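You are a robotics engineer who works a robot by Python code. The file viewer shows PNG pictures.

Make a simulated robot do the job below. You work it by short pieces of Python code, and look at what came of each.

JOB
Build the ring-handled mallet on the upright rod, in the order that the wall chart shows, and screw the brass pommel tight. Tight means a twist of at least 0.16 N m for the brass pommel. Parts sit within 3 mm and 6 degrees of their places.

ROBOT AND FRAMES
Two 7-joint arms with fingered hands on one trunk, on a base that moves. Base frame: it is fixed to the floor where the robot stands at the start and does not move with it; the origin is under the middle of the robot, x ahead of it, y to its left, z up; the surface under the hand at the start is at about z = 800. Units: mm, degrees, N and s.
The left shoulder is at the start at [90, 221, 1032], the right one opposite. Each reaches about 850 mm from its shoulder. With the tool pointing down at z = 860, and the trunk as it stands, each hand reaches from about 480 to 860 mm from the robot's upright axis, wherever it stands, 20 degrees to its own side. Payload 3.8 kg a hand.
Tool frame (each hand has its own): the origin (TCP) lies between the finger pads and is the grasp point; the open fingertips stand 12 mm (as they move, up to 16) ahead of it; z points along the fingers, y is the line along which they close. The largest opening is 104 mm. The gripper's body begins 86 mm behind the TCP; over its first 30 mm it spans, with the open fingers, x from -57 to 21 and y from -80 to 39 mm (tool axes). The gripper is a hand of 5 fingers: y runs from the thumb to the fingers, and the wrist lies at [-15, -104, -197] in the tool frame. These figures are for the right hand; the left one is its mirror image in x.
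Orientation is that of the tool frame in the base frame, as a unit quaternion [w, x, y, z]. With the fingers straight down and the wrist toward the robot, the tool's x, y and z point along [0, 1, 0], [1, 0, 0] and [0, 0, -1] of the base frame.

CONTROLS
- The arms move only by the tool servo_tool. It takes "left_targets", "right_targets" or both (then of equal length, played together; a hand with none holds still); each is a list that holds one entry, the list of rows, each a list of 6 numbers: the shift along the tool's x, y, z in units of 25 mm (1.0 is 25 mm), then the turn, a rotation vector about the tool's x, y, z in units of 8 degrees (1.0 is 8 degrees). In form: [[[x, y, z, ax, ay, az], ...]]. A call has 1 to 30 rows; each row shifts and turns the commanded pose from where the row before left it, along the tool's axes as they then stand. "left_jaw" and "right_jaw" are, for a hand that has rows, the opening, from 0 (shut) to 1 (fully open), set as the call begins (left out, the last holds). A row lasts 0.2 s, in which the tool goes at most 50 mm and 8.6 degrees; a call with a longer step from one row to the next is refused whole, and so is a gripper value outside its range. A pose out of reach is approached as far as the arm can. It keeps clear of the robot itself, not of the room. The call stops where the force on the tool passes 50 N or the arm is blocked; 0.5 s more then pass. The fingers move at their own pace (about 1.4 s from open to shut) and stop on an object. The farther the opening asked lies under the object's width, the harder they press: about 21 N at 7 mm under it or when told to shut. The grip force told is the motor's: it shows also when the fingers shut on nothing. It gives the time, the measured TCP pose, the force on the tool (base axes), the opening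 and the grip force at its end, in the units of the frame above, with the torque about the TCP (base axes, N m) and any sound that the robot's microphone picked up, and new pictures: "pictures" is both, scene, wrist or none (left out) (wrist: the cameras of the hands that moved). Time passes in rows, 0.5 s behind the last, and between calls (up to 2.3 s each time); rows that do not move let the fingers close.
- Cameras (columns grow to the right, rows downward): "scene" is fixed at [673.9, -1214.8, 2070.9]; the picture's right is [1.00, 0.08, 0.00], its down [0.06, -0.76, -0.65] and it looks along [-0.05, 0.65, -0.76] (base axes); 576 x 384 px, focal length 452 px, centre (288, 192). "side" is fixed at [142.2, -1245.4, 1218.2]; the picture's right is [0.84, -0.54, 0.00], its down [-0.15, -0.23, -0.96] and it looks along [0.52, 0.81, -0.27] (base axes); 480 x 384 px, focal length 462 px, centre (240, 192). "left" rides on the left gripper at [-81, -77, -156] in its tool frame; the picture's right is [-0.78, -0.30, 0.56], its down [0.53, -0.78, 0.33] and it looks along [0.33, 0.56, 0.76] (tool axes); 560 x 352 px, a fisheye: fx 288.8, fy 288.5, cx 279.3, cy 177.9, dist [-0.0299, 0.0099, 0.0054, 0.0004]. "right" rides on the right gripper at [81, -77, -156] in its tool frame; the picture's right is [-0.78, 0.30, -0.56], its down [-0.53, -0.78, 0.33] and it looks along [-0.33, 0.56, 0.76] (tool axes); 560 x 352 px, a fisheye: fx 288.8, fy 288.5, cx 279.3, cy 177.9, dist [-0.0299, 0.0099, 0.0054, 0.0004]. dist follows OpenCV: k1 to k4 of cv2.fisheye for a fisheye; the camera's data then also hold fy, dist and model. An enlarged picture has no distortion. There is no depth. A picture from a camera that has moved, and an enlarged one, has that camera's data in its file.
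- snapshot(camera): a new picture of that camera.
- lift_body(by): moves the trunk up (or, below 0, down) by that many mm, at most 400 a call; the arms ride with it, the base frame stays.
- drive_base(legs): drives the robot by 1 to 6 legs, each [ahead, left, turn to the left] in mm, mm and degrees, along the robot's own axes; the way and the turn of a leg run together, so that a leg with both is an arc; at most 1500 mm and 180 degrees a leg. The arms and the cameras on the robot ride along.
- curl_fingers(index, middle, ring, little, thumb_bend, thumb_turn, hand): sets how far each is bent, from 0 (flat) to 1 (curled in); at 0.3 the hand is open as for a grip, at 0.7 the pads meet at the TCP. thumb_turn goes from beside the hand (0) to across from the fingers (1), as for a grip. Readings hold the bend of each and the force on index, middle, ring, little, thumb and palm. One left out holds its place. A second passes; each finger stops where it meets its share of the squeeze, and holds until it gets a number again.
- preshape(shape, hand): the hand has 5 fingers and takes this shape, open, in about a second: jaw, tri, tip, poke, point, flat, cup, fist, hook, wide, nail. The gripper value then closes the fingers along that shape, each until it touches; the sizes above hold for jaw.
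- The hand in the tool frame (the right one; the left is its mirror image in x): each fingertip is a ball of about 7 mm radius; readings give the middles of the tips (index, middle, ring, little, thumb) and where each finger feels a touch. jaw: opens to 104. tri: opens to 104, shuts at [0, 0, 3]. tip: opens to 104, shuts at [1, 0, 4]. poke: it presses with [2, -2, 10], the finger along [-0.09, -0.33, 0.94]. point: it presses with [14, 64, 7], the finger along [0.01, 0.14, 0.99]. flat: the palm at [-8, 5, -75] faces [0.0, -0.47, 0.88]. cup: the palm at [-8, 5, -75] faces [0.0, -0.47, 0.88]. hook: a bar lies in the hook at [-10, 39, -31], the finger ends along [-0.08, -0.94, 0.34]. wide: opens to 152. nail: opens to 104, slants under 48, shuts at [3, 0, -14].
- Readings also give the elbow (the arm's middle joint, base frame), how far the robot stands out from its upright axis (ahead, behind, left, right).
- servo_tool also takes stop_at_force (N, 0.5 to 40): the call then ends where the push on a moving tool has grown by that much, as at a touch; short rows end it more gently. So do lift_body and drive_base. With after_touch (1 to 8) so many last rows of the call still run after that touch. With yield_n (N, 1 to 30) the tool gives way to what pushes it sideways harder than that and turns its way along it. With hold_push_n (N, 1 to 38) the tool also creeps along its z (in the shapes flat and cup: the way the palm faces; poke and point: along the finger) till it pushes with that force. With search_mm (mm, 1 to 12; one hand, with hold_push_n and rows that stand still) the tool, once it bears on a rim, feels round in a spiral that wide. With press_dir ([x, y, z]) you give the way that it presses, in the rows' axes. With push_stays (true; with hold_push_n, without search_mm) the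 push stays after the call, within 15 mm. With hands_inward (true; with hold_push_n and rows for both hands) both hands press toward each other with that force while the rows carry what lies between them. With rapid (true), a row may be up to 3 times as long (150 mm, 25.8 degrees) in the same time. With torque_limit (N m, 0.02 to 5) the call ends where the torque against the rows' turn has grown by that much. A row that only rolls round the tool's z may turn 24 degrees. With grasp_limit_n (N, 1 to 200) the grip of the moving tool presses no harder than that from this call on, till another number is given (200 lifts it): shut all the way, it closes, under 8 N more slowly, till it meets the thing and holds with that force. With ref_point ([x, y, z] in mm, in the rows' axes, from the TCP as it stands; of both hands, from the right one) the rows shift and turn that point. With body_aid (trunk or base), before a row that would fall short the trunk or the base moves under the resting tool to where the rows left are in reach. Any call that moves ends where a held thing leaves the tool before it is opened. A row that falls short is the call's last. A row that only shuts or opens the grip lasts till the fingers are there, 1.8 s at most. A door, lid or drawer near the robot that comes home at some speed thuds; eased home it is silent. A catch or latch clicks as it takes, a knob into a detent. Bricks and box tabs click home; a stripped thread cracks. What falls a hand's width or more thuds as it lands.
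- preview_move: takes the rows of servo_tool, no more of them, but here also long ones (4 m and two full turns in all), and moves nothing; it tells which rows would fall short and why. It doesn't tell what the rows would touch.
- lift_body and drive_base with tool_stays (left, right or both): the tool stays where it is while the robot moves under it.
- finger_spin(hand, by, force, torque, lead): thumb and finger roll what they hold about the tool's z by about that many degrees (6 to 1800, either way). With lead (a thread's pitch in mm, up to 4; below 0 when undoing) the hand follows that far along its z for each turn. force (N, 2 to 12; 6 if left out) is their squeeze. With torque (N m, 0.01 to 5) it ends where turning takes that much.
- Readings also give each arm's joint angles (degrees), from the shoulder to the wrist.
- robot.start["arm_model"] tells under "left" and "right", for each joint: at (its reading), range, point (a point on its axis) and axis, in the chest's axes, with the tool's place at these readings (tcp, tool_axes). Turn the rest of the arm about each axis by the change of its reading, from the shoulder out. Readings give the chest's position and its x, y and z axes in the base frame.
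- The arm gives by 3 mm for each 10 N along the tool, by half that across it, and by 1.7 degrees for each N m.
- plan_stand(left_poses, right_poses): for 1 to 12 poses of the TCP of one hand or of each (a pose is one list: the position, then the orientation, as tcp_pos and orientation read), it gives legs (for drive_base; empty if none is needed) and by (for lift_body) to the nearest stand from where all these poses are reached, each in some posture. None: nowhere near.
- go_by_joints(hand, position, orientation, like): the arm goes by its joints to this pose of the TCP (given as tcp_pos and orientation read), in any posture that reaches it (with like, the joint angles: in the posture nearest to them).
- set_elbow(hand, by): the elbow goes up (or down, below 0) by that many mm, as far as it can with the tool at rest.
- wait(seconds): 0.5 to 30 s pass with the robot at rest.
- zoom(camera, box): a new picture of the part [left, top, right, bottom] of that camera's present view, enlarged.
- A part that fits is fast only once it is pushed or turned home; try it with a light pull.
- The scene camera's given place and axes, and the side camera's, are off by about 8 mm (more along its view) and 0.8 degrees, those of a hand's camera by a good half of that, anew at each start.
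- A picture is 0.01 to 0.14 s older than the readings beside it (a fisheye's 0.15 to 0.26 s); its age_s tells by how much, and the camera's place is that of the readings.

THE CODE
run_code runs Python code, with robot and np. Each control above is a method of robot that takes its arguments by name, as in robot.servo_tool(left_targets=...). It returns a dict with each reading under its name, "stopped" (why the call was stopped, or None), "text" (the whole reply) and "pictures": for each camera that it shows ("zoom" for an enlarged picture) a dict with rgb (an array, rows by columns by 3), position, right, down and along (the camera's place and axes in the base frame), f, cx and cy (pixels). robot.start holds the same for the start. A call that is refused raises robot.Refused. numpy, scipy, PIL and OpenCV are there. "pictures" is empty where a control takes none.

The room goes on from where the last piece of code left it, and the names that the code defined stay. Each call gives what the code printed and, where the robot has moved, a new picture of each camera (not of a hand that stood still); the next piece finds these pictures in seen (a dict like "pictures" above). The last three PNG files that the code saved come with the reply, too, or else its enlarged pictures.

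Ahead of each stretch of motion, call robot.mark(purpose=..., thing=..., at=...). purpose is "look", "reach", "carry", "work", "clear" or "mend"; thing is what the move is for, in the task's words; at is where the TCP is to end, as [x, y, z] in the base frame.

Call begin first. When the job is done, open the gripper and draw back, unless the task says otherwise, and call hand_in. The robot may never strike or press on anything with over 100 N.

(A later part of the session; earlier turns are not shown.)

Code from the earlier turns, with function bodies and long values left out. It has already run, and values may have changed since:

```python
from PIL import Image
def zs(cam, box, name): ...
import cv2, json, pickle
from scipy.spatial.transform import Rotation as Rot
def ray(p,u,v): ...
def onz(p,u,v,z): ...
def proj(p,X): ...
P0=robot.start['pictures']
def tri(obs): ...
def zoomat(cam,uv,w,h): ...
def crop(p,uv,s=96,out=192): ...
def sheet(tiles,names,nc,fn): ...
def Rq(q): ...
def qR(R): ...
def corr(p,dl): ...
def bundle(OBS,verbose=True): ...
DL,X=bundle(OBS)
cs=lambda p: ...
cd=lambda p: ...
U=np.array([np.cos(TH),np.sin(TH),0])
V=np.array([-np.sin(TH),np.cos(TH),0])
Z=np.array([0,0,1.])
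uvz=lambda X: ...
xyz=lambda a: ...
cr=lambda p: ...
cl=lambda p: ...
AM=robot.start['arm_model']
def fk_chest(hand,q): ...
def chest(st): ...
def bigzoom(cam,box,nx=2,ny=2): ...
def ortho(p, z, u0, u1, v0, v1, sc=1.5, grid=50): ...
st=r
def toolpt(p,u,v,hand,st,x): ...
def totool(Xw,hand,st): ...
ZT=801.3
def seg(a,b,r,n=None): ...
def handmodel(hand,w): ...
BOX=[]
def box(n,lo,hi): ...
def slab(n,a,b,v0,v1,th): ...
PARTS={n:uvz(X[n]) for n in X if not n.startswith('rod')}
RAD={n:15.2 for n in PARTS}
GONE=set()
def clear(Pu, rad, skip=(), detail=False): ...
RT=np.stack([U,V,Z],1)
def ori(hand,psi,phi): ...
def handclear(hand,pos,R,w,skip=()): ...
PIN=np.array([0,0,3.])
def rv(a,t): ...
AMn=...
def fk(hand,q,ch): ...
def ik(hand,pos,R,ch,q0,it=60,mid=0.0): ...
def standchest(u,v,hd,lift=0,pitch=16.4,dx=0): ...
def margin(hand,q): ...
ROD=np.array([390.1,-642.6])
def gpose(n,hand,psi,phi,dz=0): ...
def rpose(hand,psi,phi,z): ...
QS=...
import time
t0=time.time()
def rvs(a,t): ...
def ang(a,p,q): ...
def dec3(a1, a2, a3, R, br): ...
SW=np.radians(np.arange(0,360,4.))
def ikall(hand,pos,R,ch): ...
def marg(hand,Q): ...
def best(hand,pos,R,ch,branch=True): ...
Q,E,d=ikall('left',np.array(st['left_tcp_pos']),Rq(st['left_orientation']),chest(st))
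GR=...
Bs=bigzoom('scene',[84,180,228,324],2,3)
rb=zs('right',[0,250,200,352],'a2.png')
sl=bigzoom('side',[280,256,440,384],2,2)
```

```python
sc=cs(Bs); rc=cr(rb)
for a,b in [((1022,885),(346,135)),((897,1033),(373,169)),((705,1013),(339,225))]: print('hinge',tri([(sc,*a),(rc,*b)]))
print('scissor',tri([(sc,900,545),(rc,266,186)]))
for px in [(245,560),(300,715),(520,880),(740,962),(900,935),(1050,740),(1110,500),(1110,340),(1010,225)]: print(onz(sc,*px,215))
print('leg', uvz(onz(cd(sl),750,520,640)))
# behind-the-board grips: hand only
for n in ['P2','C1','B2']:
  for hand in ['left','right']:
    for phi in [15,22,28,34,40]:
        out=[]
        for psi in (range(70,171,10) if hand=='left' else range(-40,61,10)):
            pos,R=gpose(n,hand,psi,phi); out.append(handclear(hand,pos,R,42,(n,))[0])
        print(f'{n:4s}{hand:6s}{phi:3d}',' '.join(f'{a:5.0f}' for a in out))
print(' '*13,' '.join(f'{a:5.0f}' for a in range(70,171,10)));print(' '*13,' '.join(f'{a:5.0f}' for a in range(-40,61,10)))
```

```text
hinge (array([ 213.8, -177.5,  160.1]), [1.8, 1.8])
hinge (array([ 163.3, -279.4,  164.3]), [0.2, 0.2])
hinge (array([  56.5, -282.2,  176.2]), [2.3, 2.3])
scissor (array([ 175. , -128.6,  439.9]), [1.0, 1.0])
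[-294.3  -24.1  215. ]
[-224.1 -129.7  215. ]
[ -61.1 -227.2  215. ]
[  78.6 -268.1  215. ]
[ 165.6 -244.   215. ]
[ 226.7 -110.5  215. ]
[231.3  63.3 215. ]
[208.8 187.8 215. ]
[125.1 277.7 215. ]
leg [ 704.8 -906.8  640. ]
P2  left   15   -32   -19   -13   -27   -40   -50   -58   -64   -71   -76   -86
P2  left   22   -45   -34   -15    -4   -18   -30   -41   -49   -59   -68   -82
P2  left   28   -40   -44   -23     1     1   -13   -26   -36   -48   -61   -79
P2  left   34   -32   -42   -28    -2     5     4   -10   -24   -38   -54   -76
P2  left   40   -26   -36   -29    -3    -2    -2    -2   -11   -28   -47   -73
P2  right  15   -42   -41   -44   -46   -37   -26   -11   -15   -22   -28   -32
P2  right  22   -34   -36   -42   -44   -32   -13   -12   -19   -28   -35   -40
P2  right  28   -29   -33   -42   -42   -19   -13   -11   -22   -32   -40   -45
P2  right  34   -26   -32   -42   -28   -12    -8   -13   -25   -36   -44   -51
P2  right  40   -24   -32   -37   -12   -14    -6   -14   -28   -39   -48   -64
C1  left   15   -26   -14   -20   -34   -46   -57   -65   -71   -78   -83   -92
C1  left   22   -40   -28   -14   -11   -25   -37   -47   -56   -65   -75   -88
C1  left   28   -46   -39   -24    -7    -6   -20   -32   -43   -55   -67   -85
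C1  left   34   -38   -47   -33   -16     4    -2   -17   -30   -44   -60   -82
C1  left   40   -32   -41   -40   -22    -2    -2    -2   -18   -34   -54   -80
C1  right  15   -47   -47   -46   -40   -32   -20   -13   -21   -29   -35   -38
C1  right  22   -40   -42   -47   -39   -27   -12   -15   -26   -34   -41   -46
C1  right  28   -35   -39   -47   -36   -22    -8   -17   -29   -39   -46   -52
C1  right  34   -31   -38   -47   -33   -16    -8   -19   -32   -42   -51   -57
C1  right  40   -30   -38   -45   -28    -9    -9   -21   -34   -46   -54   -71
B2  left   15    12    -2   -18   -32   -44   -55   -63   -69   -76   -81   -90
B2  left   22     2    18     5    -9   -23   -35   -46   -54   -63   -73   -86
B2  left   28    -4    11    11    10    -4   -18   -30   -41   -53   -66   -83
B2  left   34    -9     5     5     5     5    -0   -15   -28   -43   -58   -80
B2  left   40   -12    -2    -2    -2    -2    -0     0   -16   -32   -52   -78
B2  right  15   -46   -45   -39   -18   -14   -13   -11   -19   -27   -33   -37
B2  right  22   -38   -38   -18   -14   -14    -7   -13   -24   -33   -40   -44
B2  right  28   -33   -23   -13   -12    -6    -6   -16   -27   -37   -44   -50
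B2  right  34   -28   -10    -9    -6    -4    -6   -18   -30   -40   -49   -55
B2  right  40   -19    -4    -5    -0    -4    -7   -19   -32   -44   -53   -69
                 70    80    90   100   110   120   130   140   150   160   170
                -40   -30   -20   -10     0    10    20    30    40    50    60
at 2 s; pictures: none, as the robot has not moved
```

```python
from scipy.spatial.transform import Slerp
from scipy.ndimage import gaussian_filter1d, gaussian_filter, map_coordinates
ST=dict(st)
def upd(r):
    for k,v in r.items():
        if k not in('pictures','text'): ST[k]=v
    return r
def pose(hand): return np.array(ST[hand+'_tcp_pos'],float),Rq(ST[hand+'_orientation'])
def dense(wps,blend=25):
    # wps: list of (pos,R[,speed scale]); gives dense samples, corners rounded
    P=np.array([w[0] for w in wps]); Rr=Rot.from_matrix(np.array([w[1] for w in wps]))
    L=[max(np.linalg.norm(P[i+1]-P[i]),5.3*np.degrees((Rr[i].inv()*Rr[i+1]).magnitude()),1e-3)/(wps[i+1][2] if len(wps[i+1])>2 else 1) for i in range(len(P)-1)]
    s=np.concatenate([[0],np.cumsum(L)]); n=max(int(s[-1]),20); ss=np.linspace(0,s[-1],n)
    Pd=np.stack([np.interp(ss,s,P[:,k]) for k in range(3)],1); Q=Slerp(s,Rr)(np.clip(ss,0,s[-1])).as_quat()
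    for i in range(1,n):
        if Q[i]@Q[i-1]<0: Q[i]*=-1
    if len(wps)>2 and blend:
        m=min(int(4*blend),n-1); Y=np.hstack([Pd,Q]); Y=np.vstack([2*Y[0]-Y[m:0:-1],Y,2*Y[-1]-Y[-2:-m-2:-1]])
        Y=gaussian_filter1d(Y,blend*0.6,axis=0)[m:m+n]; Pd=Y[:,:3];Q=Y[:,3:]
    return ss,Pd,Rot.from_quat(Q)
def plan(hand,wps,step=42,n=None,blend=25,start=None):
    ss,Pd,Rd=dense([start or pose(hand)]+list(wps),blend)
    if n is None: n=max(2,int(np.ceil(ss[-1]/step+1.6)))
    w=np.ones(n); 
    if n>=4: w[0]=.45;w[1]=.85;w[-1]=.3;w[-2]=.7
    elif n>=2: w[-1]=.55
    t=np.concatenate([[0],np.cumsum(w)])/w.sum()*ss[-1]
    return [(np.array([np.interp(a,ss,Pd[:,k]) for k in range(3)]),R) for a,R in zip(t,Slerp(ss,Rd)(np.clip(t,0,ss[-1])).as_matrix())]
def torows(path):
    return [[float(a) for a in np.concatenate([R0_.T@(p1-p0)/25,np.degrees(Rot.from_matrix(R0_.T@R1).as_rotvec())/8])] for (p0,R0_),(p1,R1) in zip(path[:-1],path[1:])]
def armspheres(hand,q,ch):
    p,R,pts,axs=fk(hand,q,ch)
    return np.array(seg(pts[1],pts[3],45)+[list(pts[3]+a*axs[3])+[62] for a in(-20,20)]+seg(pts[3],pts[4],35)+seg(pts[4],pts[5],30))
def check(hand,path,w,skip=(),held=None,ch=None,q0=None,quiet=False):
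    ch=ch or chest(ST); q=np.array(ST[hand+'_joint angles'] if q0 is None else q0); out=[]
    sub=[]
    for (p0,Ra),(p1,Rb) in zip(path[:-1],path[1:]):
        sub+= [((p0+p1)/2,Ra@Rot.from_rotvec(Rot.from_matrix(Ra.T@Rb).as_rotvec()/2).as_matrix()),(p1,Rb)]
    hc=[handclear(hand,p,R,w,skip) for p,R in sub]; k=int(np.argmin([h[0] for h in hc])); res={'hand':(hc[k],k//2+1)}
    if held:
        a=np.linspace(0,2*np.pi,12,endpoint=False); best_=(999,)
        for i,(p,R) in enumerate(sub):
            c=(p+R@PIN)@RT; Pu=c+np.stack([held[0]*np.cos(a),held[0]*np.sin(a),0*a-held[1]],1); D,N=clear(Pu,0,tuple(skip)+('table',))
            if D.min()<best_[0]: best_=(round(float(D.min()),1),N[D.min(0).argmin()],i//2+1)
        res['held']=best_
    ac=(999,); mg=[]
    for i,(p,R) in enumerate(path[1:]):
        Q,E,d=ikall(hand,p,R,ch)
        if len(Q): 
            c=np.abs(Q-q).max(1)+0.3*np.abs(Q-q).sum(1)+2*np.maximum(0,12-marg(hand,Q)); j=c.argmin()
        if not len(Q) or np.abs(Q[j]-q).max()>60: mg.append(-1); continue
        q=Q[j]; mg.append(int(marg(hand,q))); Sp=armspheres(hand,q,ch); D,N=clear(Sp[:,:3]@RT,Sp[:,3])
        if D.min()<ac[0]: ac=(round(float(D.min())),N[D.min(0).argmin()],i+1)
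    res['arm']=ac; res['margin']=mg; res['q']=np.round(q).tolist()
    if not quiet: print(hand,len(path)-1,'rows',res)
    return res
def brief(r,hands=('left','right')):
    print('t',r['time'],'stopped',r['stopped'],[l for l in r['text'].split('\n') if 'sound' in l.lower() or 'heard' in l.lower() or 'short' in l.lower()])
    for h in hands:
        p,R=pose(h); print(h,'pinch uvz',uvz(p+R@PIN),'F',ST[h+'_contact_force'],'T',ST[h+'_wrist_torque'],'w',ST[h+'_gripper_width'],'gf',ST[h+'_gripper_force'],'ff',ST[h+'_finger forces'],'q',np.round(ST[h+'_joint angles']).tolist(),'elbow',uvz(np.array(ST[h+'_elbow'])))
def go(paths,jaw=None,**kw):
    a={}
    for h,pth in paths.items(): a[h+'_targets']=[torows(pth)]
    for h,w in (jaw or {}).items(): a[h+'_jaw']=float(np.clip(w/104,0,1))
    r=upd(robot.servo_tool(**a,**kw)); brief(r,tuple(paths))
    for h,pth in paths.items():
        p,R=pose(h); print('  err',h,np.round(uvz(p-pth[-1][0]),1),np.round(np.degrees(Rot.from_matrix(R@pth[-1][1].T).as_rotvec())@RT,2).tolist())
    return r
def prev(paths):
    r=robot.preview_move(**{h+'_targets':[torows(p)] for h,p in paths.items()}); print('preview:',r['text'][:500]); return r
def at(hand,u,v,z,psi,phi): R=ori(hand,psi,phi); return xyz([u,v,z])-R@PIN,R
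def mark(purpose,thing,p): robot.mark(purpose=purpose,thing=thing,at=[float(a) for a in p])
# best grips for the two discs
for n,h,ps,ph in [('browndisc','left',range(50,86,5),(21,23,25)),('yellow','right',range(-75,-44,5),(21,23,25))]:
    for b in ph: print(n,b,[(a,)+handclear(h,*gpose(n,h,a,b),72,(n,)) for a in ps])
bd=PARTS['browndisc']; ye=PARTS['yellow']
pl=plan('left',[at('left',590,170,990,45,18),at('left',bd[0]-6,bd[1]-4,865,68,23)],n=16)
pr=plan('right',[at('right',590,-260,1000,-52,18),at('right',ye[0]-8,ye[1]-4,865,-58,22)],n=16)
check('left',pl,90);check('right',pr,90); prev({'left':pl,'right':pr})
```

```text
browndisc 21 [(50, 7.9, 'palm', 'board2'), (55, 8.2, 'palm', 'board2'), (60, 10.7, 'palm', 'board2'), (65, 14.9, 'palm', 'board2'), (70, 14.3, 'curl', 'bar0'), (75, 12.8, 'cam', 'lattice'), (80, 7.3, 'cam', 'lattice'), (85, 3.4, 'cam', 'lattice')]
browndisc 23 [(50, 6.7, 'palm', 'board2'), (55, 6.9, 'palm', 'board2'), (60, 9.5, 'palm', 'board2'), (65, 13.2, 'curl', 'bar0'), (70, 12.1, 'curl', 'bar0'), (75, 11.4, 'curl', 'bar0'), (80, 10.0, 'tip', 'bar1'), (85, 7.3, 'tip', 'bar1')]
browndisc 25 [(50, 5.6, 'palm', 'board2'), (55, 5.6, 'palm', 'board2'), (60, 8.3, 'palm', 'board2'), (65, 11.1, 'curl', 'bar0'), (70, 10.0, 'curl', 'bar0'), (75, 9.2, 'curl', 'bar0'), (80, 8.7, 'curl', 'bar0'), (85, 7.3, 'tip', 'bar1')]
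yellow 21 [(-75, -6.3, 'cam', 'lattice'), (-70, 1.0, 'cam', 'lattice'), (-65, 8.2, 'cam', 'lattice'), (-60, 12.3, 'curl', 'bar8'), (-55, 9.5, 'curl', 'tray'), (-50, 7.3, 'curl', 'tray'), (-45, 7.4, 'curl', 'tray')]
yellow 23 [(-75, -0.0, 'cam', 'lattice'), (-70, 7.1, 'cam', 'lattice'), (-65, 9.7, 'curl', 'bar8'), (-60, 10.2, 'curl', 'bar8'), (-55, 8.3, 'curl', 'tray'), (-50, 5.7, 'curl', 'tray'), (-45, 5.7, 'curl', 'tray')]
yellow 25 [(-75, 6.3, 'cam', 'lattice'), (-70, 7.4, 'curl', 'bar8'), (-65, 7.5, 'curl', 'bar8'), (-60, 8.1, 'curl', 'bar8'), (-55, 7.2, 'curl', 'tray'), (-50, 4.4, 'curl', 'tray'), (-45, 4.3, 'curl', 'tray')]
left 16 rows {'hand': ((25.1, 'curl', 'board2'), 16), 'arm': (131, 'table', 16), 'margin': [2, 4, 5, 7, 9, 11, 10, 12, 11, 10, 10, 12, 13, 14, 15, 15], 'q': [92.0, 73.0, -73.0, 117.0, 45.0, -99.0, 127.0]}
right 16 rows {'hand': ((32.4, 'tip', 'sample'), 16), 'arm': (125, 'table', 16), 'margin': [0, 5, 9, 11, 13, 14, 15, 16, 17, 18, 19, 21, 22, 24, 25, 25], 'q': [100.0, 21.0, -80.0, 86.0, -138.0, 89.0, -68.0]}
preview: every row is in reach
left fingertips at the last pose, as now bent (base frame): [[574.0, 440.0, 868.0], [537.0, 383.0, 909.0], [519.0, 382.0, 910.0], [506.0, 383.0, 911.0], [557.0, 324.0, 868.0]]
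right fingertips at the last pose, as now bent (base frame): [[721.0, -68.0, 865.0], [658.0, -44.0, 903.0], [643.0, -55.0, 905.0], [633.0, -64.0, 906.0], [635.0, 12.0, 866.0]]
at 2 s; pictures: scene, side
```

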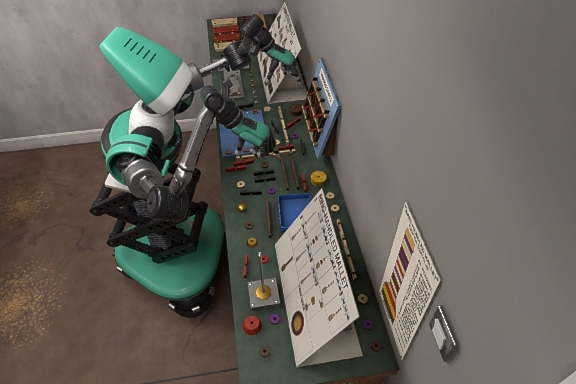

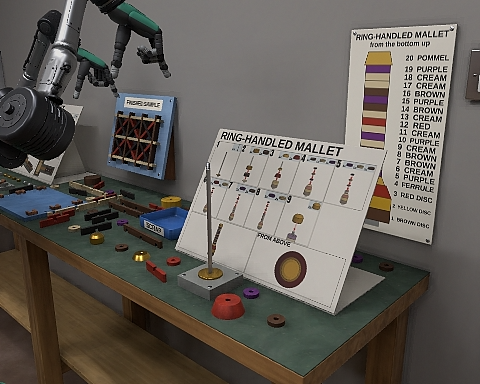

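```python
pl=plan('left',[at('left',590,170,990,45,18),at('left',bd[0]-6,bd[1]-4,862,68,22)],n=16)
pr=plan('right',[at('right',590,-260,1000,-52,18),at('right',ye[0]-8,ye[1]-4,862,-61,22)],n=16)
mark('reach','brown disc and yellow disc',pl[-1][0])
r=go({'left':pl,'right':pr},{'left':74,'right':74})
print(r['text'])
```

```text
t 5.5 stopped None []
left pinch uvz [641.7 232.7 862.9] F [0.2, -0.2, -0.4] T [0.0, 0.04, 0.03] w 74.8 gf 0.0 ff [0.0, 0.0, 0.1, 0.0, 0.1, 0.0] q [92.0, 73.0, -72.0, 116.0, 46.0, -100.0, 126.0] elbow [ 318.2  426.  1011.5]
right pinch uvz [ 651.7 -192.8  861.3] F [0.3, -0.3, 0.5] T [0.01, -0.02, 0.0] w 78.7 gf 0.1 ff [0.0, 0.0, 0.0, 0.1, 0.0, 0.0] q [105.0, 21.0, -87.0, 85.0, -133.0, 88.0, -62.0] elbow [ 289.1 -379.5 1029.4]
  err left [-0.4  1.   0.9] [0.24, 0.22, -0.23]
  err right [-0.2  2.  -0.7] [0.14, 0.16, 0.25]
time: 5.5
left_tcp_pos: [563.9, 383.1, 865.7]
left_orientation: [0.188, 0.069, 0.98, -0.012]
left_contact_force: [0.2, -0.2, -0.4]
left_wrist_torque: [0.0, 0.04, 0.03]
left_gripper_width: 74.8
left_gripper_force: 0.0
left_shape: tip
left_bend: [0.41, 0.93, 0.95, 0.96, 0.43, 1.0]
left_finger forces: [0.0, 0.0, 0.1, 0.0, 0.1, 0.0]
left_fingertips: [[-0.1, 44.2, 3.7], [10.2, -4.0, -46.9], [25.0, -6.3, -55.3], [35.4, -8.4, -62.1], [0.0, -45.4, 3.7]]
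left_joint angles: [91.8, 72.6, -72.0, 116.1, 45.5, -99.7, 126.1]
left_elbow: [204.0, 491.0, 1011.5]
right_tcp_pos: [678.3, -27.8, 864.1]
right_orientation: [-0.072, 0.912, 0.363, 0.176]
right_contact_force: [0.3, -0.3, 0.5]
right_wrist_torque: [0.01, -0.02, 0.0]
right_gripper_width: 78.7
right_gripper_force: 0.1
right_shape: tip
right_bend: [0.41, 0.93, 0.95, 0.96, 0.4, 1.0]
right_finger forces: [0.0, 0.0, 0.0, 0.1, 0.0, 0.0]
right_fingertips: [[-0.9, 44.0, 4.0], [-9.5, -4.2, -47.0], [-24.5, -6.6, -55.8], [-36.0, -8.1, -60.6], [-0.2, -45.9, 3.9]]
right_joint angles: [105.2, 20.7, -86.9, 85.0, -133.2, 88.1, -61.9]
right_elbow: [373.4, -297.0, 1029.4]
left joints allow a turn about the tool's z of: [90.0, -60.0]
right joints allow a turn about the tool's z of: [70.0, -80.0]
trunk travel left (down, up): [-125.0, 331.0]
robot x, y, heading: [3.0, 1.0, -0.1]
stands out: [721.0, 316.0, 562.0, 362.0]
chest position: [51.2, 0.5, 1043.7]
chest axes: [[0.9593, 0.0, -0.2823], [0.0, 1.0, -0.0001], [0.2823, 0.0001, 0.9593]]
at 6 s; pictures: scene, right, left, side
```

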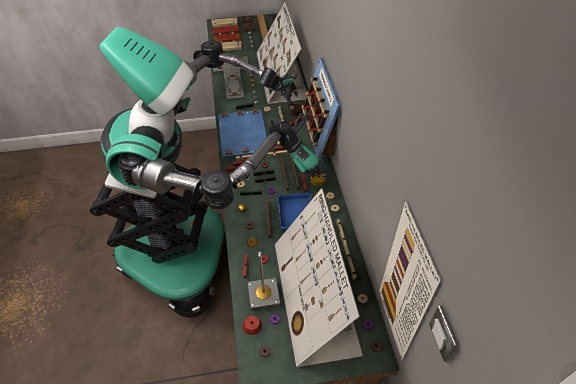

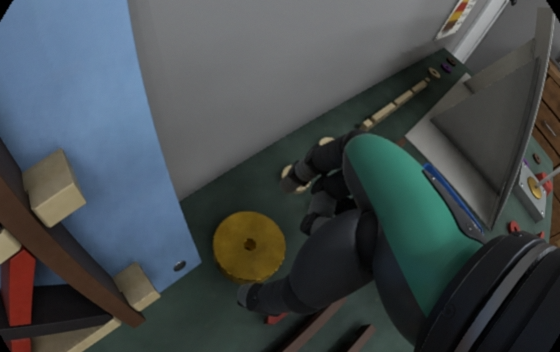

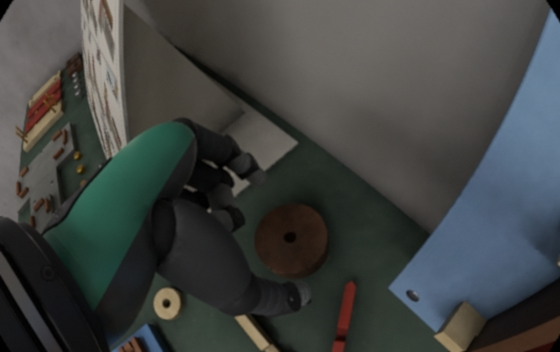

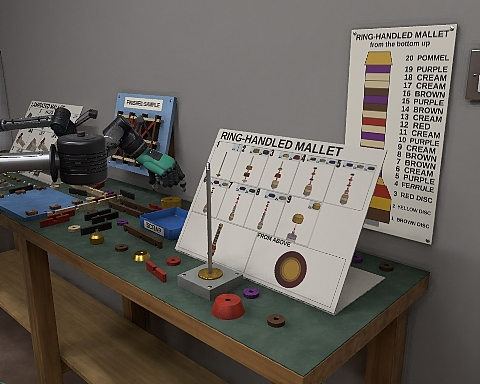

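```python
def zoomon(cam,Xw,size=70):
    # enlarged picture centred on a world point, about size mm wide
    p=robot.snapshot(camera=cam)['pictures'][cam]; pc=corr(p,DL[cam]); uv=proj(pc,Xw)
    px=size*p['f']/np.linalg.norm(Xw-pc['position'])
    if cam=='scene': w=max(72,int(px/3)*3); h=w*2//3
    elif cam=='side': w=max(60,int(px/5)*5); h=w*4//5
    else: w=h=int(max(60,px))
    return zoomat(cam,uv,w,h)
def rect(pc,c,half,sc=5,A=None):
    A=RT if A is None else A
    n=int(2*half*sc)+1; t=np.linspace(half,-half,n); vv,uu=np.meshgrid(t,t)
    Pw=c+uu[...,None]*A[:,0]+vv[...,None]*A[:,1]
    uv=proj(pc,Pw.reshape(-1,3)).reshape(n,n,2).astype(np.float32)
    return cv2.remap(pc['rgb'],uv[...,0],uv[...,1],cv2.INTER_CUBIC)
def fitring(pc,c,radii,search=6,sc=5,wts=None,A=None):
    A=RT if A is None else A
    half=max(radii)+search+3; im=rect(pc,c,half,sc,A); f=np.log(im.astype(float)+12)
    gy=np.stack([gaussian_filter(f[...,k],1.5,order=(1,0)) for k in range(3)],-1); gx=np.stack([gaussian_filter(f[...,k],1.5,order=(0,1)) for k in range(3)],-1)
    a=np.linspace(0,2*np.pi,72,endpoint=False); c0=half*sc; wts=wts or [1]*len(radii)
    s=np.arange(-int(search*sc),int(search*sc)+1); dx,dy=np.meshgrid(s,s); sco=np.zeros(dx.shape)
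    for t in a:
        g=np.sqrt(((gx*np.cos(t)+gy*np.sin(t))**2).sum(-1)); g=np.tanh(g/0.07)
        for R_,w in zip(radii,wts): sco+=w*map_coordinates(g,[c0+dy+R_*sc*np.sin(t),c0+dx+R_*sc*np.cos(t)],order=1)
    j,i=np.unravel_index(sco.argmax(),sco.shape); x,y=float(s[i]),float(s[j])
    if 0<i<len(s)-1 and 0<j<len(s)-1:
        x+=0.5*(sco[j,i-1]-sco[j,i+1])/(sco[j,i-1]-2*sco[j,i]+sco[j,i+1]); y+=0.5*(sco[j-1,i]-sco[j+1,i])/(sco[j-1,i]-2*sco[j,i]+sco[j+1,i])
    out=c-y/sc*A[:,0]-x/sc*A[:,1]
    vis=(255*(im/255.)**0.65).astype(np.uint8)
    for R_ in radii:
        for t in a[::2]: cv2.circle(vis,(int(round(c0+x+R_*sc*np.cos(t))),int(round(c0+y+R_*sc*np.sin(t)))),1,(0,255,255),-1)
    return out,sco.max()/len(a)/sum(wts),cv2.resize(vis,(360,360),interpolation=cv2.INTER_AREA)
tiles=[]
for h,n in [('left','browndisc'),('right','yellow')]:
    p=zoomon(h,X[n],100); pc=corr(p,DL[h])
    for R_ in (28.5,29,29.5,30,30.5):
        c,s_,vis=fitring(pc,X[n],[5,R_]); print(n,R_,uvz(c),round(s_,3),uvz(X[n]))
    c,s_,vis=fitring(pc,X[n],[5,29.5]); tiles.append(vis)
p=zoomon('left',X['C5'],60); c,s_,vis=fitring(corr(p,DL['left']),X['C5'],[5,15.2]); tiles.append(vis); print(uvz(c),uvz(X['C5']))
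sheet(tiles,['b','y','C5'],3,'a1.png')
q=zs('right',[360,20,560,220],'a2.png')
```

```text
browndisc 28.5 [647.8 237.1 825.1] 0.708 [648.1 235.6 825.1]
browndisc 29 [647.9 236.9 825.1] 0.871 [648.1 235.6 825.1]
browndisc 29.5 [647.9 237.  825.1] 0.831 [648.1 235.6 825.1]
browndisc 30 [647.7 236.9 825.1] 0.68 [648.1 235.6 825.1]
browndisc 30.5 [647.7 237.  825.1] 0.614 [648.1 235.6 825.1]
yellow 28.5 [ 661.2 -189.9  825.8] 0.874 [ 659.9 -190.8  825.8]
yellow 29 [ 661.2 -190.   825.8] 0.935 [ 659.9 -190.8  825.8]
yellow 29.5 [ 661.2 -189.9  825.8] 0.803 [ 659.9 -190.8  825.8]
yellow 30 [ 661.  -189.9  825.8] 0.679 [ 659.9 -190.8  825.8]
yellow 30.5 [ 661.1 -189.9  825.8] 0.639 [ 659.9 -190.8  825.8]
[524.1 270.9 809.5] [523.9 269.2 809.5]
a2.png (560, 560, 3) {'position': array([ 637.1,   37.7, 1038. ]), 'right': array([-0.5, -0.9,  0.2]), 'down': array([-0.8,  0.3, -0.5]), 'along': array([ 0.4, -0.4, -0.8]), 'f': 235.9, 'cx': 53.9, 'cy': 505.7, 'age_s': 0.238}
at 6 s; pictures: a1.png, a2.png
```

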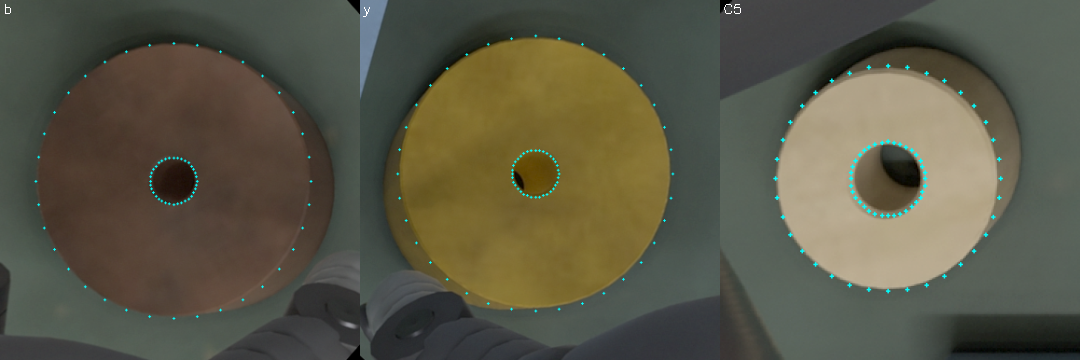

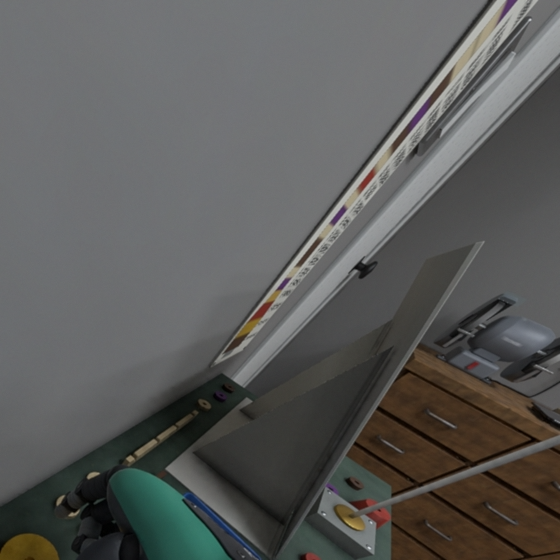

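```python
g1=zs('right',[400,20,560,180],'a1.png')
g2=zs('right',[420,35,510,125],'a2.png')
g3=zs('scene',[320,290,410,350],'a3.png')
```

```text
a1.png (560, 560, 3) {'position': array([ 637.1,   37.7, 1038. ]), 'right': array([-0.5, -0.9,  0.2]), 'down': array([-0.8,  0.3, -0.5]), 'along': array([ 0.4, -0.4, -0.8]), 'f': 259.7, 'cx': 2.8, 'cy': 556.8, 'age_s': 0.238}
a2.png (560, 560, 3) {'position': array([ 637.1,   37.7, 1038. ]), 'right': array([-0.5, -0.9,  0.2]), 'down': array([-0.8,  0.3, -0.5]), 'along': array([ 0.4, -0.4, -0.8]), 'f': 852.2, 'cx': -461.4, 'cy': 683.2, 'age_s': 0.238}
a3.png (384, 576, 3) {'position': array([  673.9, -1214.8,  2070.9]), 'right': array([1. , 0.1, 0. ]), 'down': array([ 0.1, -0.8, -0.6]), 'along': array([-0.1,  0.6, -0.8]), 'f': 2891.6, 'cx': -204.8, 'cy': -627.2, 'age_s': 0.047}
at 6 s; pictures: a1.png, a2.png, a3.png
```

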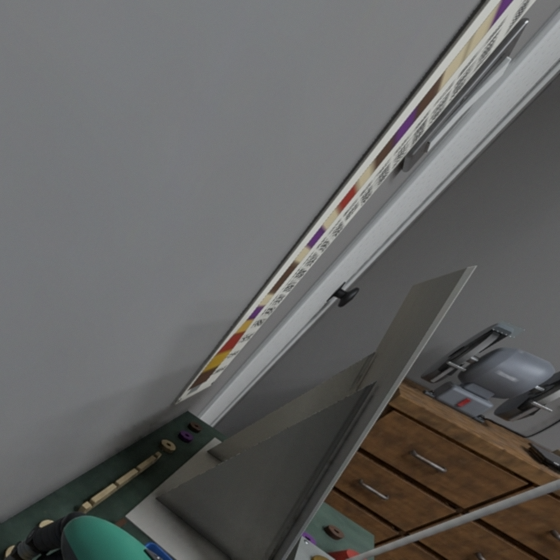

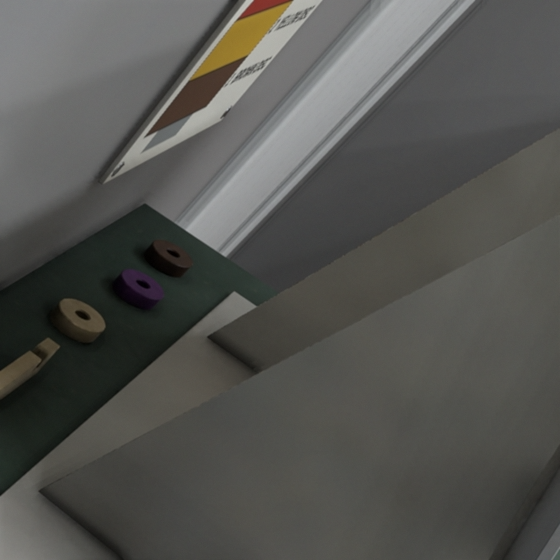

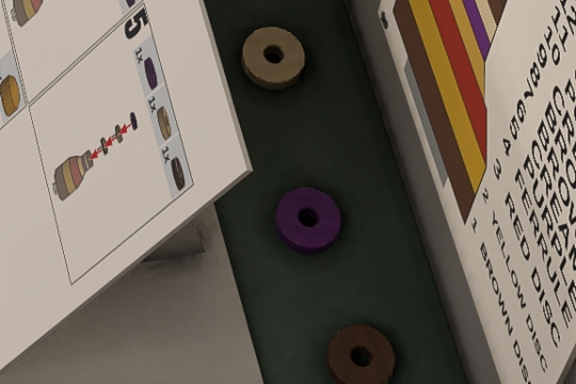

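```python
def onplane(p,u,v,p0,n):
    o,d=ray(p,u,v); return o+d*((p0-o)@n)/(d@n)
g1c,g2c,g3c=cr(g1),cr(g2),cs(g3)
print('strut feet',uvz(onz(g2c,207,336,804.5)),uvz(onz(g2c,38,490,804.5)),uvz(onz(g3c,204,251,804.5)))
print('foot corner',uvz(onz(g2c,235,291,804.5)),'table corner',uvz(onz(g2c,145,204,801.3)), 'B2',uvz(onz(g2c,173,252,809.5)))
print('strut tops',uvz(onplane(g1c,376,352,-790*V,V)),uvz(onplane(g1c,376,383,-545*V,V)))
print('board top',uvz(onplane(g1c,474,266,-458*V,V)),uvz(onplane(g1c,412,286,-878*V,V)))
print('chart corner',uvz(tri([(g2c,104,182),(g3c,381,0)])[0]), uvz(onplane(g2c,104,182,861*Z,Z)))
for vv in (-1350,-1600,-2000): print('knob',uvz(onplane(g1c,355,293,vv*V,V)),uvz(onplane(g1c,337,293,vv*V,V)))
print('knob at wall',uvz(onplane(g1c,337,293,725*U,U)))
print('switch',uvz(onplane(g1c,402,168,737*U,U)),uvz(onplane(g1c,527,20,737*U,U)), uvz(tri([(cs(c),258,200),(cd(P0['side']),471,49)])[0]))
print('cab top',uvz(onplane(g1c,400,385,-2050*V,V)))
```

```text
strut feet [ 635.2 -788.   804.5] [ 635.5 -539.1  804.5] [ 633.1 -795.6  804.5]
foot corner [ 644.6 -871.5  804.5] table corner [ 734.7 -922.2  801.3] B2 [ 690.6 -851.8  809.5]
strut tops [ 574.2 -790.  1004.1] [ 573.5 -545.  1003.4]
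board top [ 602.9 -458.  1062.7] [ 604.1 -878.  1060.3]
chart corner [ 732.9 -714.   862.5] [ 732.3 -717.5  861. ]
knob [  665.6 -1350.   1035.1] [  696.2 -1350.   1025. ]
knob [  673.4 -1600.   1033.6] [  710.2 -1600.   1021.5]
knob [  685.8 -2000.   1031.3] [  732.6 -2000.   1015.9]
knob at wall [  725.  -1865.   1017.8]
Traceback (most recent call last):
  File "code28", line 12, in <module>
    print('switch',uvz(onplane(g1c,402,168,737*U,U)),uvz(onplane(g1c,527,20,737*U,U)), uvz(tri([(cs(c),258,200),(cd(P0['side']),471,49)])[0]))
                                                                                                 ~~^^^
  File "code11", line 9, in <lambda>
    cs=lambda p:corr(p,DL['scene']); cd=lambda p:corr(p,DL['side'])
                ~~~~^^^^^^^^^^^^^^^
  File "code10", line 20, in corr
    R=np.stack([p['right'],p['down'],p['along']],1)
                ~^^^^^^^^^
IndexError: only integers, slices (`:`), ellipsis (`...`), numpy.newaxis (`None`) and integer or boolean arrays are valid indices
at 6 s; pictures: none, as the robot has not moved
```

```python
print('switch',uvz(onplane(g1c,402,168,735*U,U)),uvz(onplane(g1c,527,20,735*U,U)))
for vv in (-794,-542):
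    slab('strut%d'%vv,(573,1005),(635,804),vv-3,vv+3,60)
print(BOX[-1])
for n in ['P2','C1','B2']:
  for hand,psis,phis in [('left',range(80,141,10),[25,30,35]),('right',range(90,171,10),[-15,-25,-35,-45,-55])]:
    print(' '*13,' '.join(f'{a:5.0f}' for a in psis))
    for phi in phis:
        out=[handclear(hand,*gpose(n,hand,psi,phi),42,(n,)) for psi in psis]
        print(f'{n:4s}{hand:6s}{phi:3d}',' '.join(f'{a[0]:5.0f}' for a in out),max(out))
```

```text
switch [  735.  -1023.6  1147.9] [  735.  -1011.1  1243.7]
('strut-542', array([ 575.3, -542. ,  895.7]), array([[ 0.3,  0. , -1. ],
       [ 0. ,  1. ,  0. ],
       [-1. ,  0. , -0.3]]), array([105.2,   3. ,  30. ]))
                 80    90   100   110   120   130   140
P2  left   25   -39   -19   -16   -13   -22   -33   -43 (-13.0, 'palm', 'strut-794')
P2  left   30   -47   -25   -17   -13   -10   -20   -32 (-10.4, 'curl', 'strut-794')
P2  left   35   -41   -28   -16   -15   -12    -9   -22 (-8.6, 'curl', 'strut-794')
                 90   100   110   120   130   140   150   160   170
P2  right -15   -12     7     4   -15   -33   -51   -66   -80   -91 (7.4, 'cam', 'board')
P2  right -25   -20     4     9     6    -7   -29   -50   -68   -85 (8.6, 'palm', 'strut-794')
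P2  right -35   -22    -4    -6    -6    -3    -9   -34   -58   -80 (-3.2, 'idx', 'strut-794')
P2  right -45   -29   -15   -16   -12   -10    -6   -20   -48   -75 (-5.7, 'idx', 'strut-794')
P2  right -55   -29   -17   -16   -11   -13    -9    -7   -40   -70 (-7.4, 'wrist', 'wall')
                 80    90   100   110   120   130   140
C1  left   25   -46   -27   -10   -15   -28   -40   -49 (-9.6, 'wrist', 'strut-794')
C1  left   30   -43   -32   -23    -6   -14   -27   -39 (-6.5, 'wrist', 'strut-794')
C1  left   35   -47   -34   -35   -17     0   -14   -28 (0.5, 'cam', 'wall')
                 90   100   110   120   130   140   150   160   170
C1  right -15   -24    -9    -2   -21   -40   -57   -73   -86   -97 (-1.9, 'wrist', 'wall')
C1  right -25   -24    -5    12     8   -14   -36   -56   -75   -92 (12.4, 'curl', 'wall')
C1  right -35   -30    -9     8    12    10   -15   -40   -64   -86 (12.0, 'idx', 'table')
C1  right -45   -36   -33   -15     6     9     3   -26   -54   -81 (9.4, 'idx', 'table')
C1  right -55   -45   -41   -28   -11     6     6   -14   -46   -77 (6.5, 'palm', 'strut-794')
                 80    90   100   110   120   130   140
B2  left   25    13    14     1   -13   -26   -38   -48 (14.4, 'curl', 'foot')
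B2  left   30     9     9     9     2   -12   -25   -37 (9.2, 'curl', 'foot')
B2  left   35     4     4     4     4     2   -12   -26 (3.8, 'curl', 'foot')
                 90   100   110   120   130   140   150   160   170
B2  right -15     1     4    -0   -19   -38   -55   -71   -84   -96 (3.6, 'curl', 'wall')
B2  right -25    12    13    14    10   -12   -34   -54   -73   -90 (14.1, 'idx', 'table')
B2  right -35    12    12    12    12    12   -13   -38   -62   -84 (12.0, 'idx', 'table')
B2  right -45     9     9     9     9     9     5   -24   -52   -79 (9.4, 'idx', 'table')
B2  right -55     6     6     6     6     6     5   -12   -44   -75 (6.5, 'idx', 'table')
at 6 s; pictures: none, as the robot has not moved
```

```python
PIN=np.array([0,0,4.])
pl=plan('left',[at('left',647.9,236.8,ZT+17,68,22)],n=4); pr=plan('right',[at('right',661.0,-190.1,ZT+17,-61,22)],n=4)
check('left',pl,76,('browndisc',));check('right',pr,78,('yellow',))
mark('reach','brown disc and yellow disc',pl[-1][0])
r=go({'left':pl,'right':pr})
Z6=[[[0]*6]]
r=upd(robot.servo_tool(left_targets=Z6,right_targets=Z6,left_jaw=0.4,right_jaw=0.4)); brief(r); print(ST['left_fingertips'],ST['right_fingertips'])
```

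```text
left 4 rows {'hand': ((15.0, 'curl', 'bar0'), 4), 'arm': (117, 'table', 4), 'margin': [16, 17, 19, 19], 'q': [86.0, 72.0, -72.0, 114.0, 41.0, -95.0, 129.0]}
right 4 rows {'hand': ((13.2, 'curl', 'bar8'), 4), 'arm': (108, 'lattice', 4), 'margin': [28, 28, 27, 26], 'q': [101.0, 18.0, -88.0, 81.0, -137.0, 85.0, -61.0]}
t 7.5 stopped None []
left pinch uvz [649.7 236.9 818.3] F [0.3, 0.0, 0.2] T [0.01, 0.04, 0.01] w 74.8 gf 0.0 ff [0.0, 0.0, 0.1, 0.1, 0.0, 0.1] q [87.0, 73.0, -74.0, 114.0, 42.0, -94.0, 129.0] elbow [ 315.5  429.8 1001. ]
right pinch uvz [ 660.4 -192.4  819.3] F [-0.2, 0.7, -0.3] T [0.01, -0.02, 0.01] w 78.7 gf 0.1 ff [0.0, 0.0, 0.0, 0.0, 0.0, 0.1] q [102.0, 19.0, -90.0, 82.0, -136.0, 85.0, -60.0] elbow [ 292.5 -369.2 1009.8]
  err left [ 1.7  0.1 -0. ] [-0.35, -0.21, 0.16]
  err right [-0.6 -2.2  1. ] [-0.31, -0.08, -0.37]
t 8.9 stopped None []
left pinch uvz [649.7 236.7 818.5] F [0.5, 0.0, 0.7] T [-0.05, 0.01, 0.0] w 49.2 gf 21.3 ff [19.4, 0.0, 0.0, 0.0, 19.2, 0.0] q [87.0, 73.0, -74.0, 114.0, 42.0, -94.0, 129.0] elbow [ 315.5  429.8 1001. ]
right pinch uvz [ 660.7 -192.1  819.3] F [-0.1, 0.5, 0.0] T [-0.01, 0.02, 0.0] w 49.9 gf 21.0 ff [20.0, 0.1, 0.1, 0.0, 20.0, 0.1] q [102.0, 19.0, -90.0, 82.0, -136.0, 85.0, -60.0] elbow [ 292.6 -370.1 1011.8]
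[[-0.8, 32.5, 4.2], [8.5, -3.8, -52.9], [25.2, -7.8, -61.1], [35.7, -7.5, -66.3], [0.4, -32.9, 2.7]] [[0.7, 31.3, 4.1], [-8.8, -4.3, -52.4], [-24.6, -7.2, -60.1], [-35.8, -6.7, -65.7], [-0.6, -34.1, 2.8]]
at 9 s; pictures: scene, right, left, side
```

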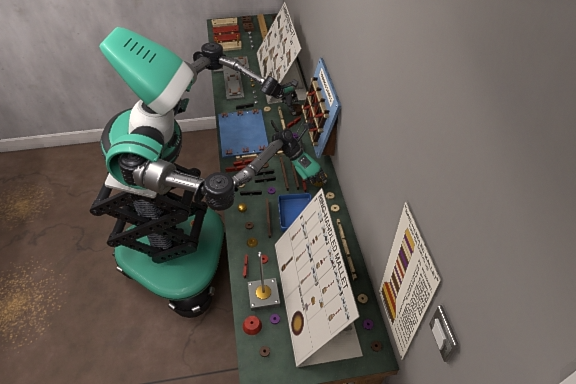

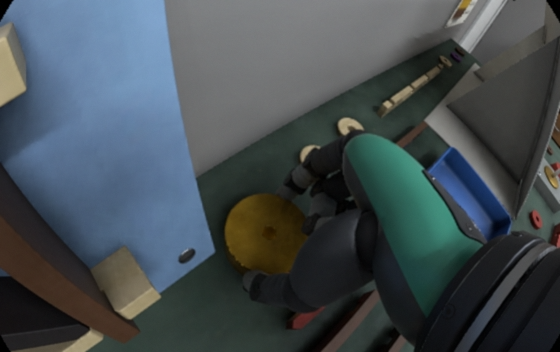

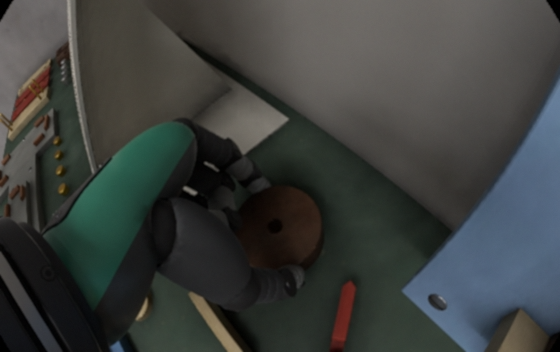

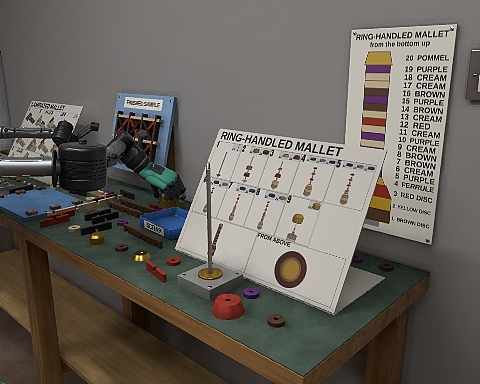

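```python
tiles=[];raw=[]
for h,n in [('left','browndisc'),('right','yellow')]:
    p=zoomon(h,X[n],100); pc=corr(p,DL[h]); raw.append(p['rgb'])
    c_,s_,vis=fitring(pc,X[n],[5,29],search=10); tiles.append(vis); print(n,uvz(c_),s_,totool(c_,h,ST))
    tips=pose(h)[0]+np.array(ST[h+'_fingertips'])@pose(h)[1].T; print(uvz(tips[0]),uvz(tips[4]),np.linalg.norm((tips[0]-c_)[:2]),np.linalg.norm((tips[4]-c_)[:2]))
sheet(tiles,['b','y'],2,'a1.png'); sheet(raw,['b','y'],2,'a2.png')
a=zoomon('scene',X['yellow'],100); b=zoomon('side',X['yellow'],100); Image.fromarray(np.hstack([a['rgb'],b['rgb']])).save('a3.png')
```

```text
browndisc [650.6 236.  825.1] 0.7618090075411247 [-3.5 -0.4 -1.7]
[662.6 266.6 818.5] [636.7 206.5 819.7] 32.85552075264211 32.59640810143627
yellow [ 660.9 -191.1  825.8] 0.7118666577966325 [ 3.1 -0.8 -1.8]
[ 676.3 -219.3  819.7] [ 643.4 -162.7  819.9] 32.11324082706054 33.336568547079786
at 9 s; pictures: a1.png, a2.png, a3.png
```

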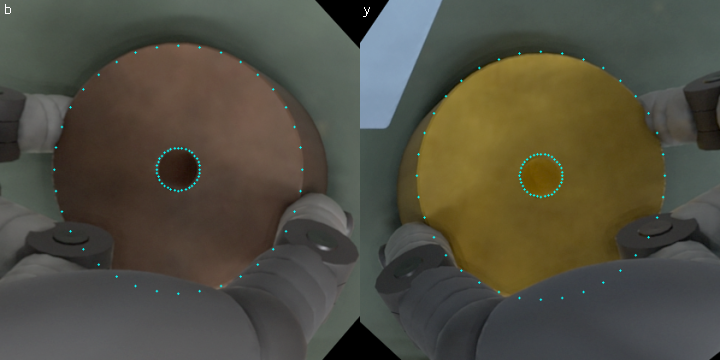

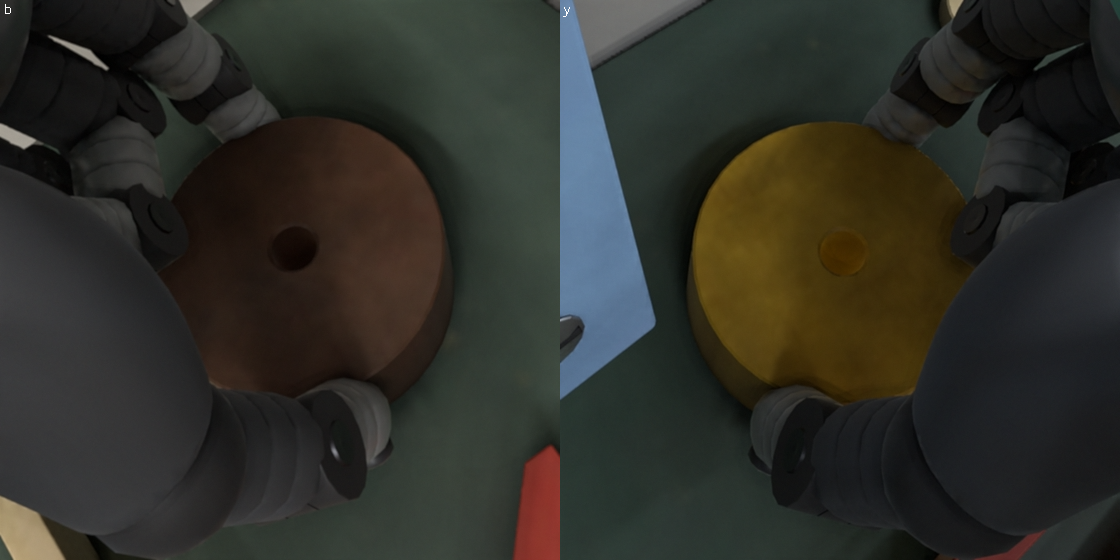

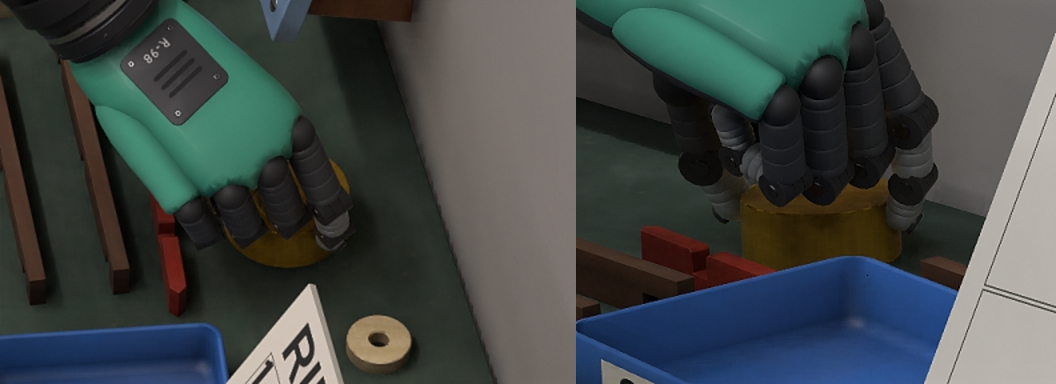

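```python
# track the commanded pose: rows chain from it, not from the reading
CMD={}
for h,tg1,m1,tg2 in [('left',(bd[0]-6,bd[1]-4,862,68,22),([563.9,383.1,865.7],[0.188,0.069,0.98,-0.012]),pl[-1]),('right',(ye[0]-8,ye[1]-4,862,-61,22),([678.3,-27.8,864.1],[-0.072,0.912,0.363,0.176]),pr[-1])]:
    R1=ori(h,*tg1[3:]); p1=xyz(list(tg1[:3]))-R1@[0,0,3.]; pm=np.array(m1[0]);Rm=Rq(m1[1])
    CMD[h]=(p1+R1@Rm.T@(tg2[0]-pm),R1@Rm.T@tg2[1]); print(h,'reading - command',uvz(pose(h)[0]-CMD[h][0]))
_plan=plan
def plan(hand,wps,**kw): kw.setdefault('start',CMD[hand]); return _plan(hand,wps,**kw)
def go(paths,jaw=None,**kw):
    a={}
    for h,pth in paths.items(): a[h+'_targets']=[torows(pth)]
    for h,w in (jaw or {}).items(): a[h+'_jaw']=float(np.clip(w/104,0,1))
    r=upd(robot.servo_tool(**a,**kw)); brief(r,tuple(paths))
    for h,pth in paths.items():
        p,R=pose(h); e=p-pth[-1][0]; print('  err',h,np.round(uvz(e),1),np.round(np.degrees(Rot.from_matrix(R@pth[-1][1].T).as_rotvec())@RT,2).tolist())
        CMD[h]=pth[-1] if r['stopped'] is None and np.linalg.norm(e)<5 else (p,R)
    return r
HELD={'left':np.array([-3.5,-0.4,-1.7]),'right':np.array([3.1,-0.8,-1.8])}
UP={h:pose(h)[1].T@Z for h in HELD}
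GONE|={'browndisc','yellow'}
pl=plan('left',[at('left',645,234,865,68,22,)+(0.5,),at('left',590,190,930,52,22),at('left',510,130,990,20,22)],n=13)
pr=plan('right',[at('right',656,-193,865,-61,22)+(0.5,),at('right',590,-240,930,-50,22),at('right',480,-330,1000,-20,22)],n=13)
check('left',pl,52,held=(29,17));check('right',pr,52,held=(29,17)); prev({'left':pl,'right':pr})
```

```text
left reading - command [1.3 1.1 1.1]
right reading - command [-0.6  0.2  0.3]
left 13 rows {'hand': ((17.2, 'curl', 'bar0'), 1), 'held': (24.2, 'bar1', 2), 'arm': (119, 'table', 1), 'margin': [19, 18, 16, 15, 15, 15, 14, 11, 9, 7, 6, 5, 5], 'q': [84.0, 82.0, -36.0, 138.0, 75.0, -93.0, 92.0]}
right 13 rows {'hand': ((14.4, 'curl', 'tray'), 1), 'held': (24.0, 'bar8', 2), 'arm': (111, 'lattice', 1), 'margin': [27, 28, 28, 27, 28, 29, 31, 34, 31, 28, 27, 27, 27], 'q': [108.0, 70.0, -65.0, 116.0, -97.0, 75.0, -120.0]}
preview: every row is in reach
left fingertips at the last pose, as now bent (base frame): [[490.0, 271.0, 992.0], [442.0, 275.0, 1041.0], [429.0, 287.0, 1043.0], [422.0, 297.0, 1044.0], [435.0, 234.0, 993.0]]
right fingertips at the last pose, as now bent (base frame): [[577.0, -205.0, 1001.0], [538.0, -231.0, 1049.0], [534.0, -248.0, 1050.0], [532.0, -261.0, 1052.0], [511.0, -199.0, 1001.0]]
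at 9 s; pictures: scene, side
```

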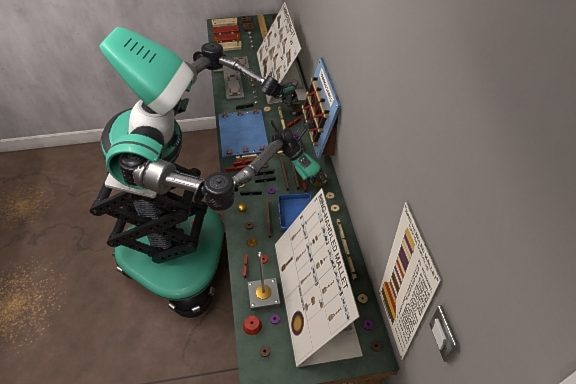

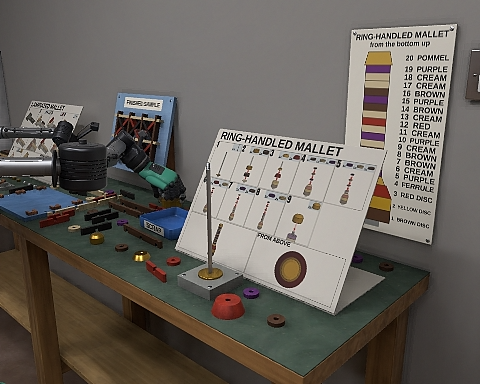

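```python
pl=plan('left',[at('left',645,234,865,68,22,)+(0.5,),at('left',590,170,930,50,22),at('left',540,40,990,5,22)],n=14)
pr=plan('right',[at('right',656,-193,865,-61,22)+(0.5,),at('right',590,-240,930,-50,22),at('right',470,-350,1000,-25,22)],n=14)
check('left',pl,52,held=(29,17));check('right',pr,52,held=(29,17))
mark('carry','brown disc and yellow disc',pl[-1][0]+[0,0,120])
r=go({'left':pl,'right':pr})
r=upd(robot.lift_body(by=120)); brief(r); print(ST['chest position'],ST['chest axes'],ST['stands out'])
```

```text
left 14 rows {'hand': ((17.4, 'palm', 'board2'), 1), 'held': (24.2, 'bar1', 2), 'arm': (119, 'table', 1), 'margin': [19, 17, 16, 15, 15, 15, 15, 14, 13, 13, 13, 14, 15, 16], 'q': [122.0, 69.0, -79.0, 128.0, 76.0, -80.0, 87.0]}
right 14 rows {'hand': ((14.3, 'curl', 'tray'), 1), 'held': (24.1, 'bar8', 2), 'arm': (111, 'lattice', 1), 'margin': [27, 28, 28, 27, 28, 29, 30, 32, 32, 29, 27, 26, 25, 26], 'q': [104.0, 73.0, -60.0, 118.0, -99.0, 77.0, -116.0]}
t 12.4 stopped None []
left pinch uvz [541.5  40.6 991.7] F [0.0, 0.2, -0.8] T [-0.01, 0.03, 0.02] w 48.2 gf 20.3 ff [19.5, 0.0, 0.0, 0.1, 19.5, 0.0] q [102.0, 67.0, -59.0, 128.0, 72.0, -87.0, 84.0] elbow [ 339.3  406.9 1039. ]
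right pinch uvz [ 468.2 -348.9 1002.3] F [0.0, 1.2, -0.8] T [-0.02, 0.02, -0.02] w 48.3 gf 20.4 ff [20.0, 0.0, 0.1, 0.0, 19.9, 0.0] q [111.0, 74.0, -69.0, 118.0, -97.0, 75.0, -116.0] elbow [  68.4 -525.  1053. ]
  err left [1.5 0.6 1.7] [0.19, 0.07, 0.01]
  err right [-1.8  1.2  2.3] [-0.15, 0.19, -0.09]
t 14.4 stopped None []
left pinch uvz [ 540.7   41.1 1109.6] F [-0.8, -0.6, -0.6] T [-0.01, 0.01, 0.0] w 48.2 gf 19.3 ff [19.4, 0.1, 0.1, 0.0, 19.4, 0.0] q [72.0, 53.0, -39.0, 120.0, 60.0, -94.0, 76.0] elbow [ 328.7  377.  1108. ]
right pinch uvz [ 470.5 -351.4 1119.1] F [-0.1, -0.1, -0.3] T [0.01, 0.04, 0.02] w 48.5 gf 21.2 ff [19.8, 0.0, 0.0, 0.0, 19.8, 0.0] q [83.0, 64.0, -51.0, 110.0, -106.0, 79.0, -120.0] elbow [  69.3 -507.2 1151. ]
[5.9, 0.3, 1172.0] [[0.9927, 0.0, -0.1206], [0.0, 1.0, 0.0001], [0.1206, -0.0001, 0.9927]] [594.0, 316.0, 524.0, 551.0]
at 14 s; pictures: scene, right, left, side
```

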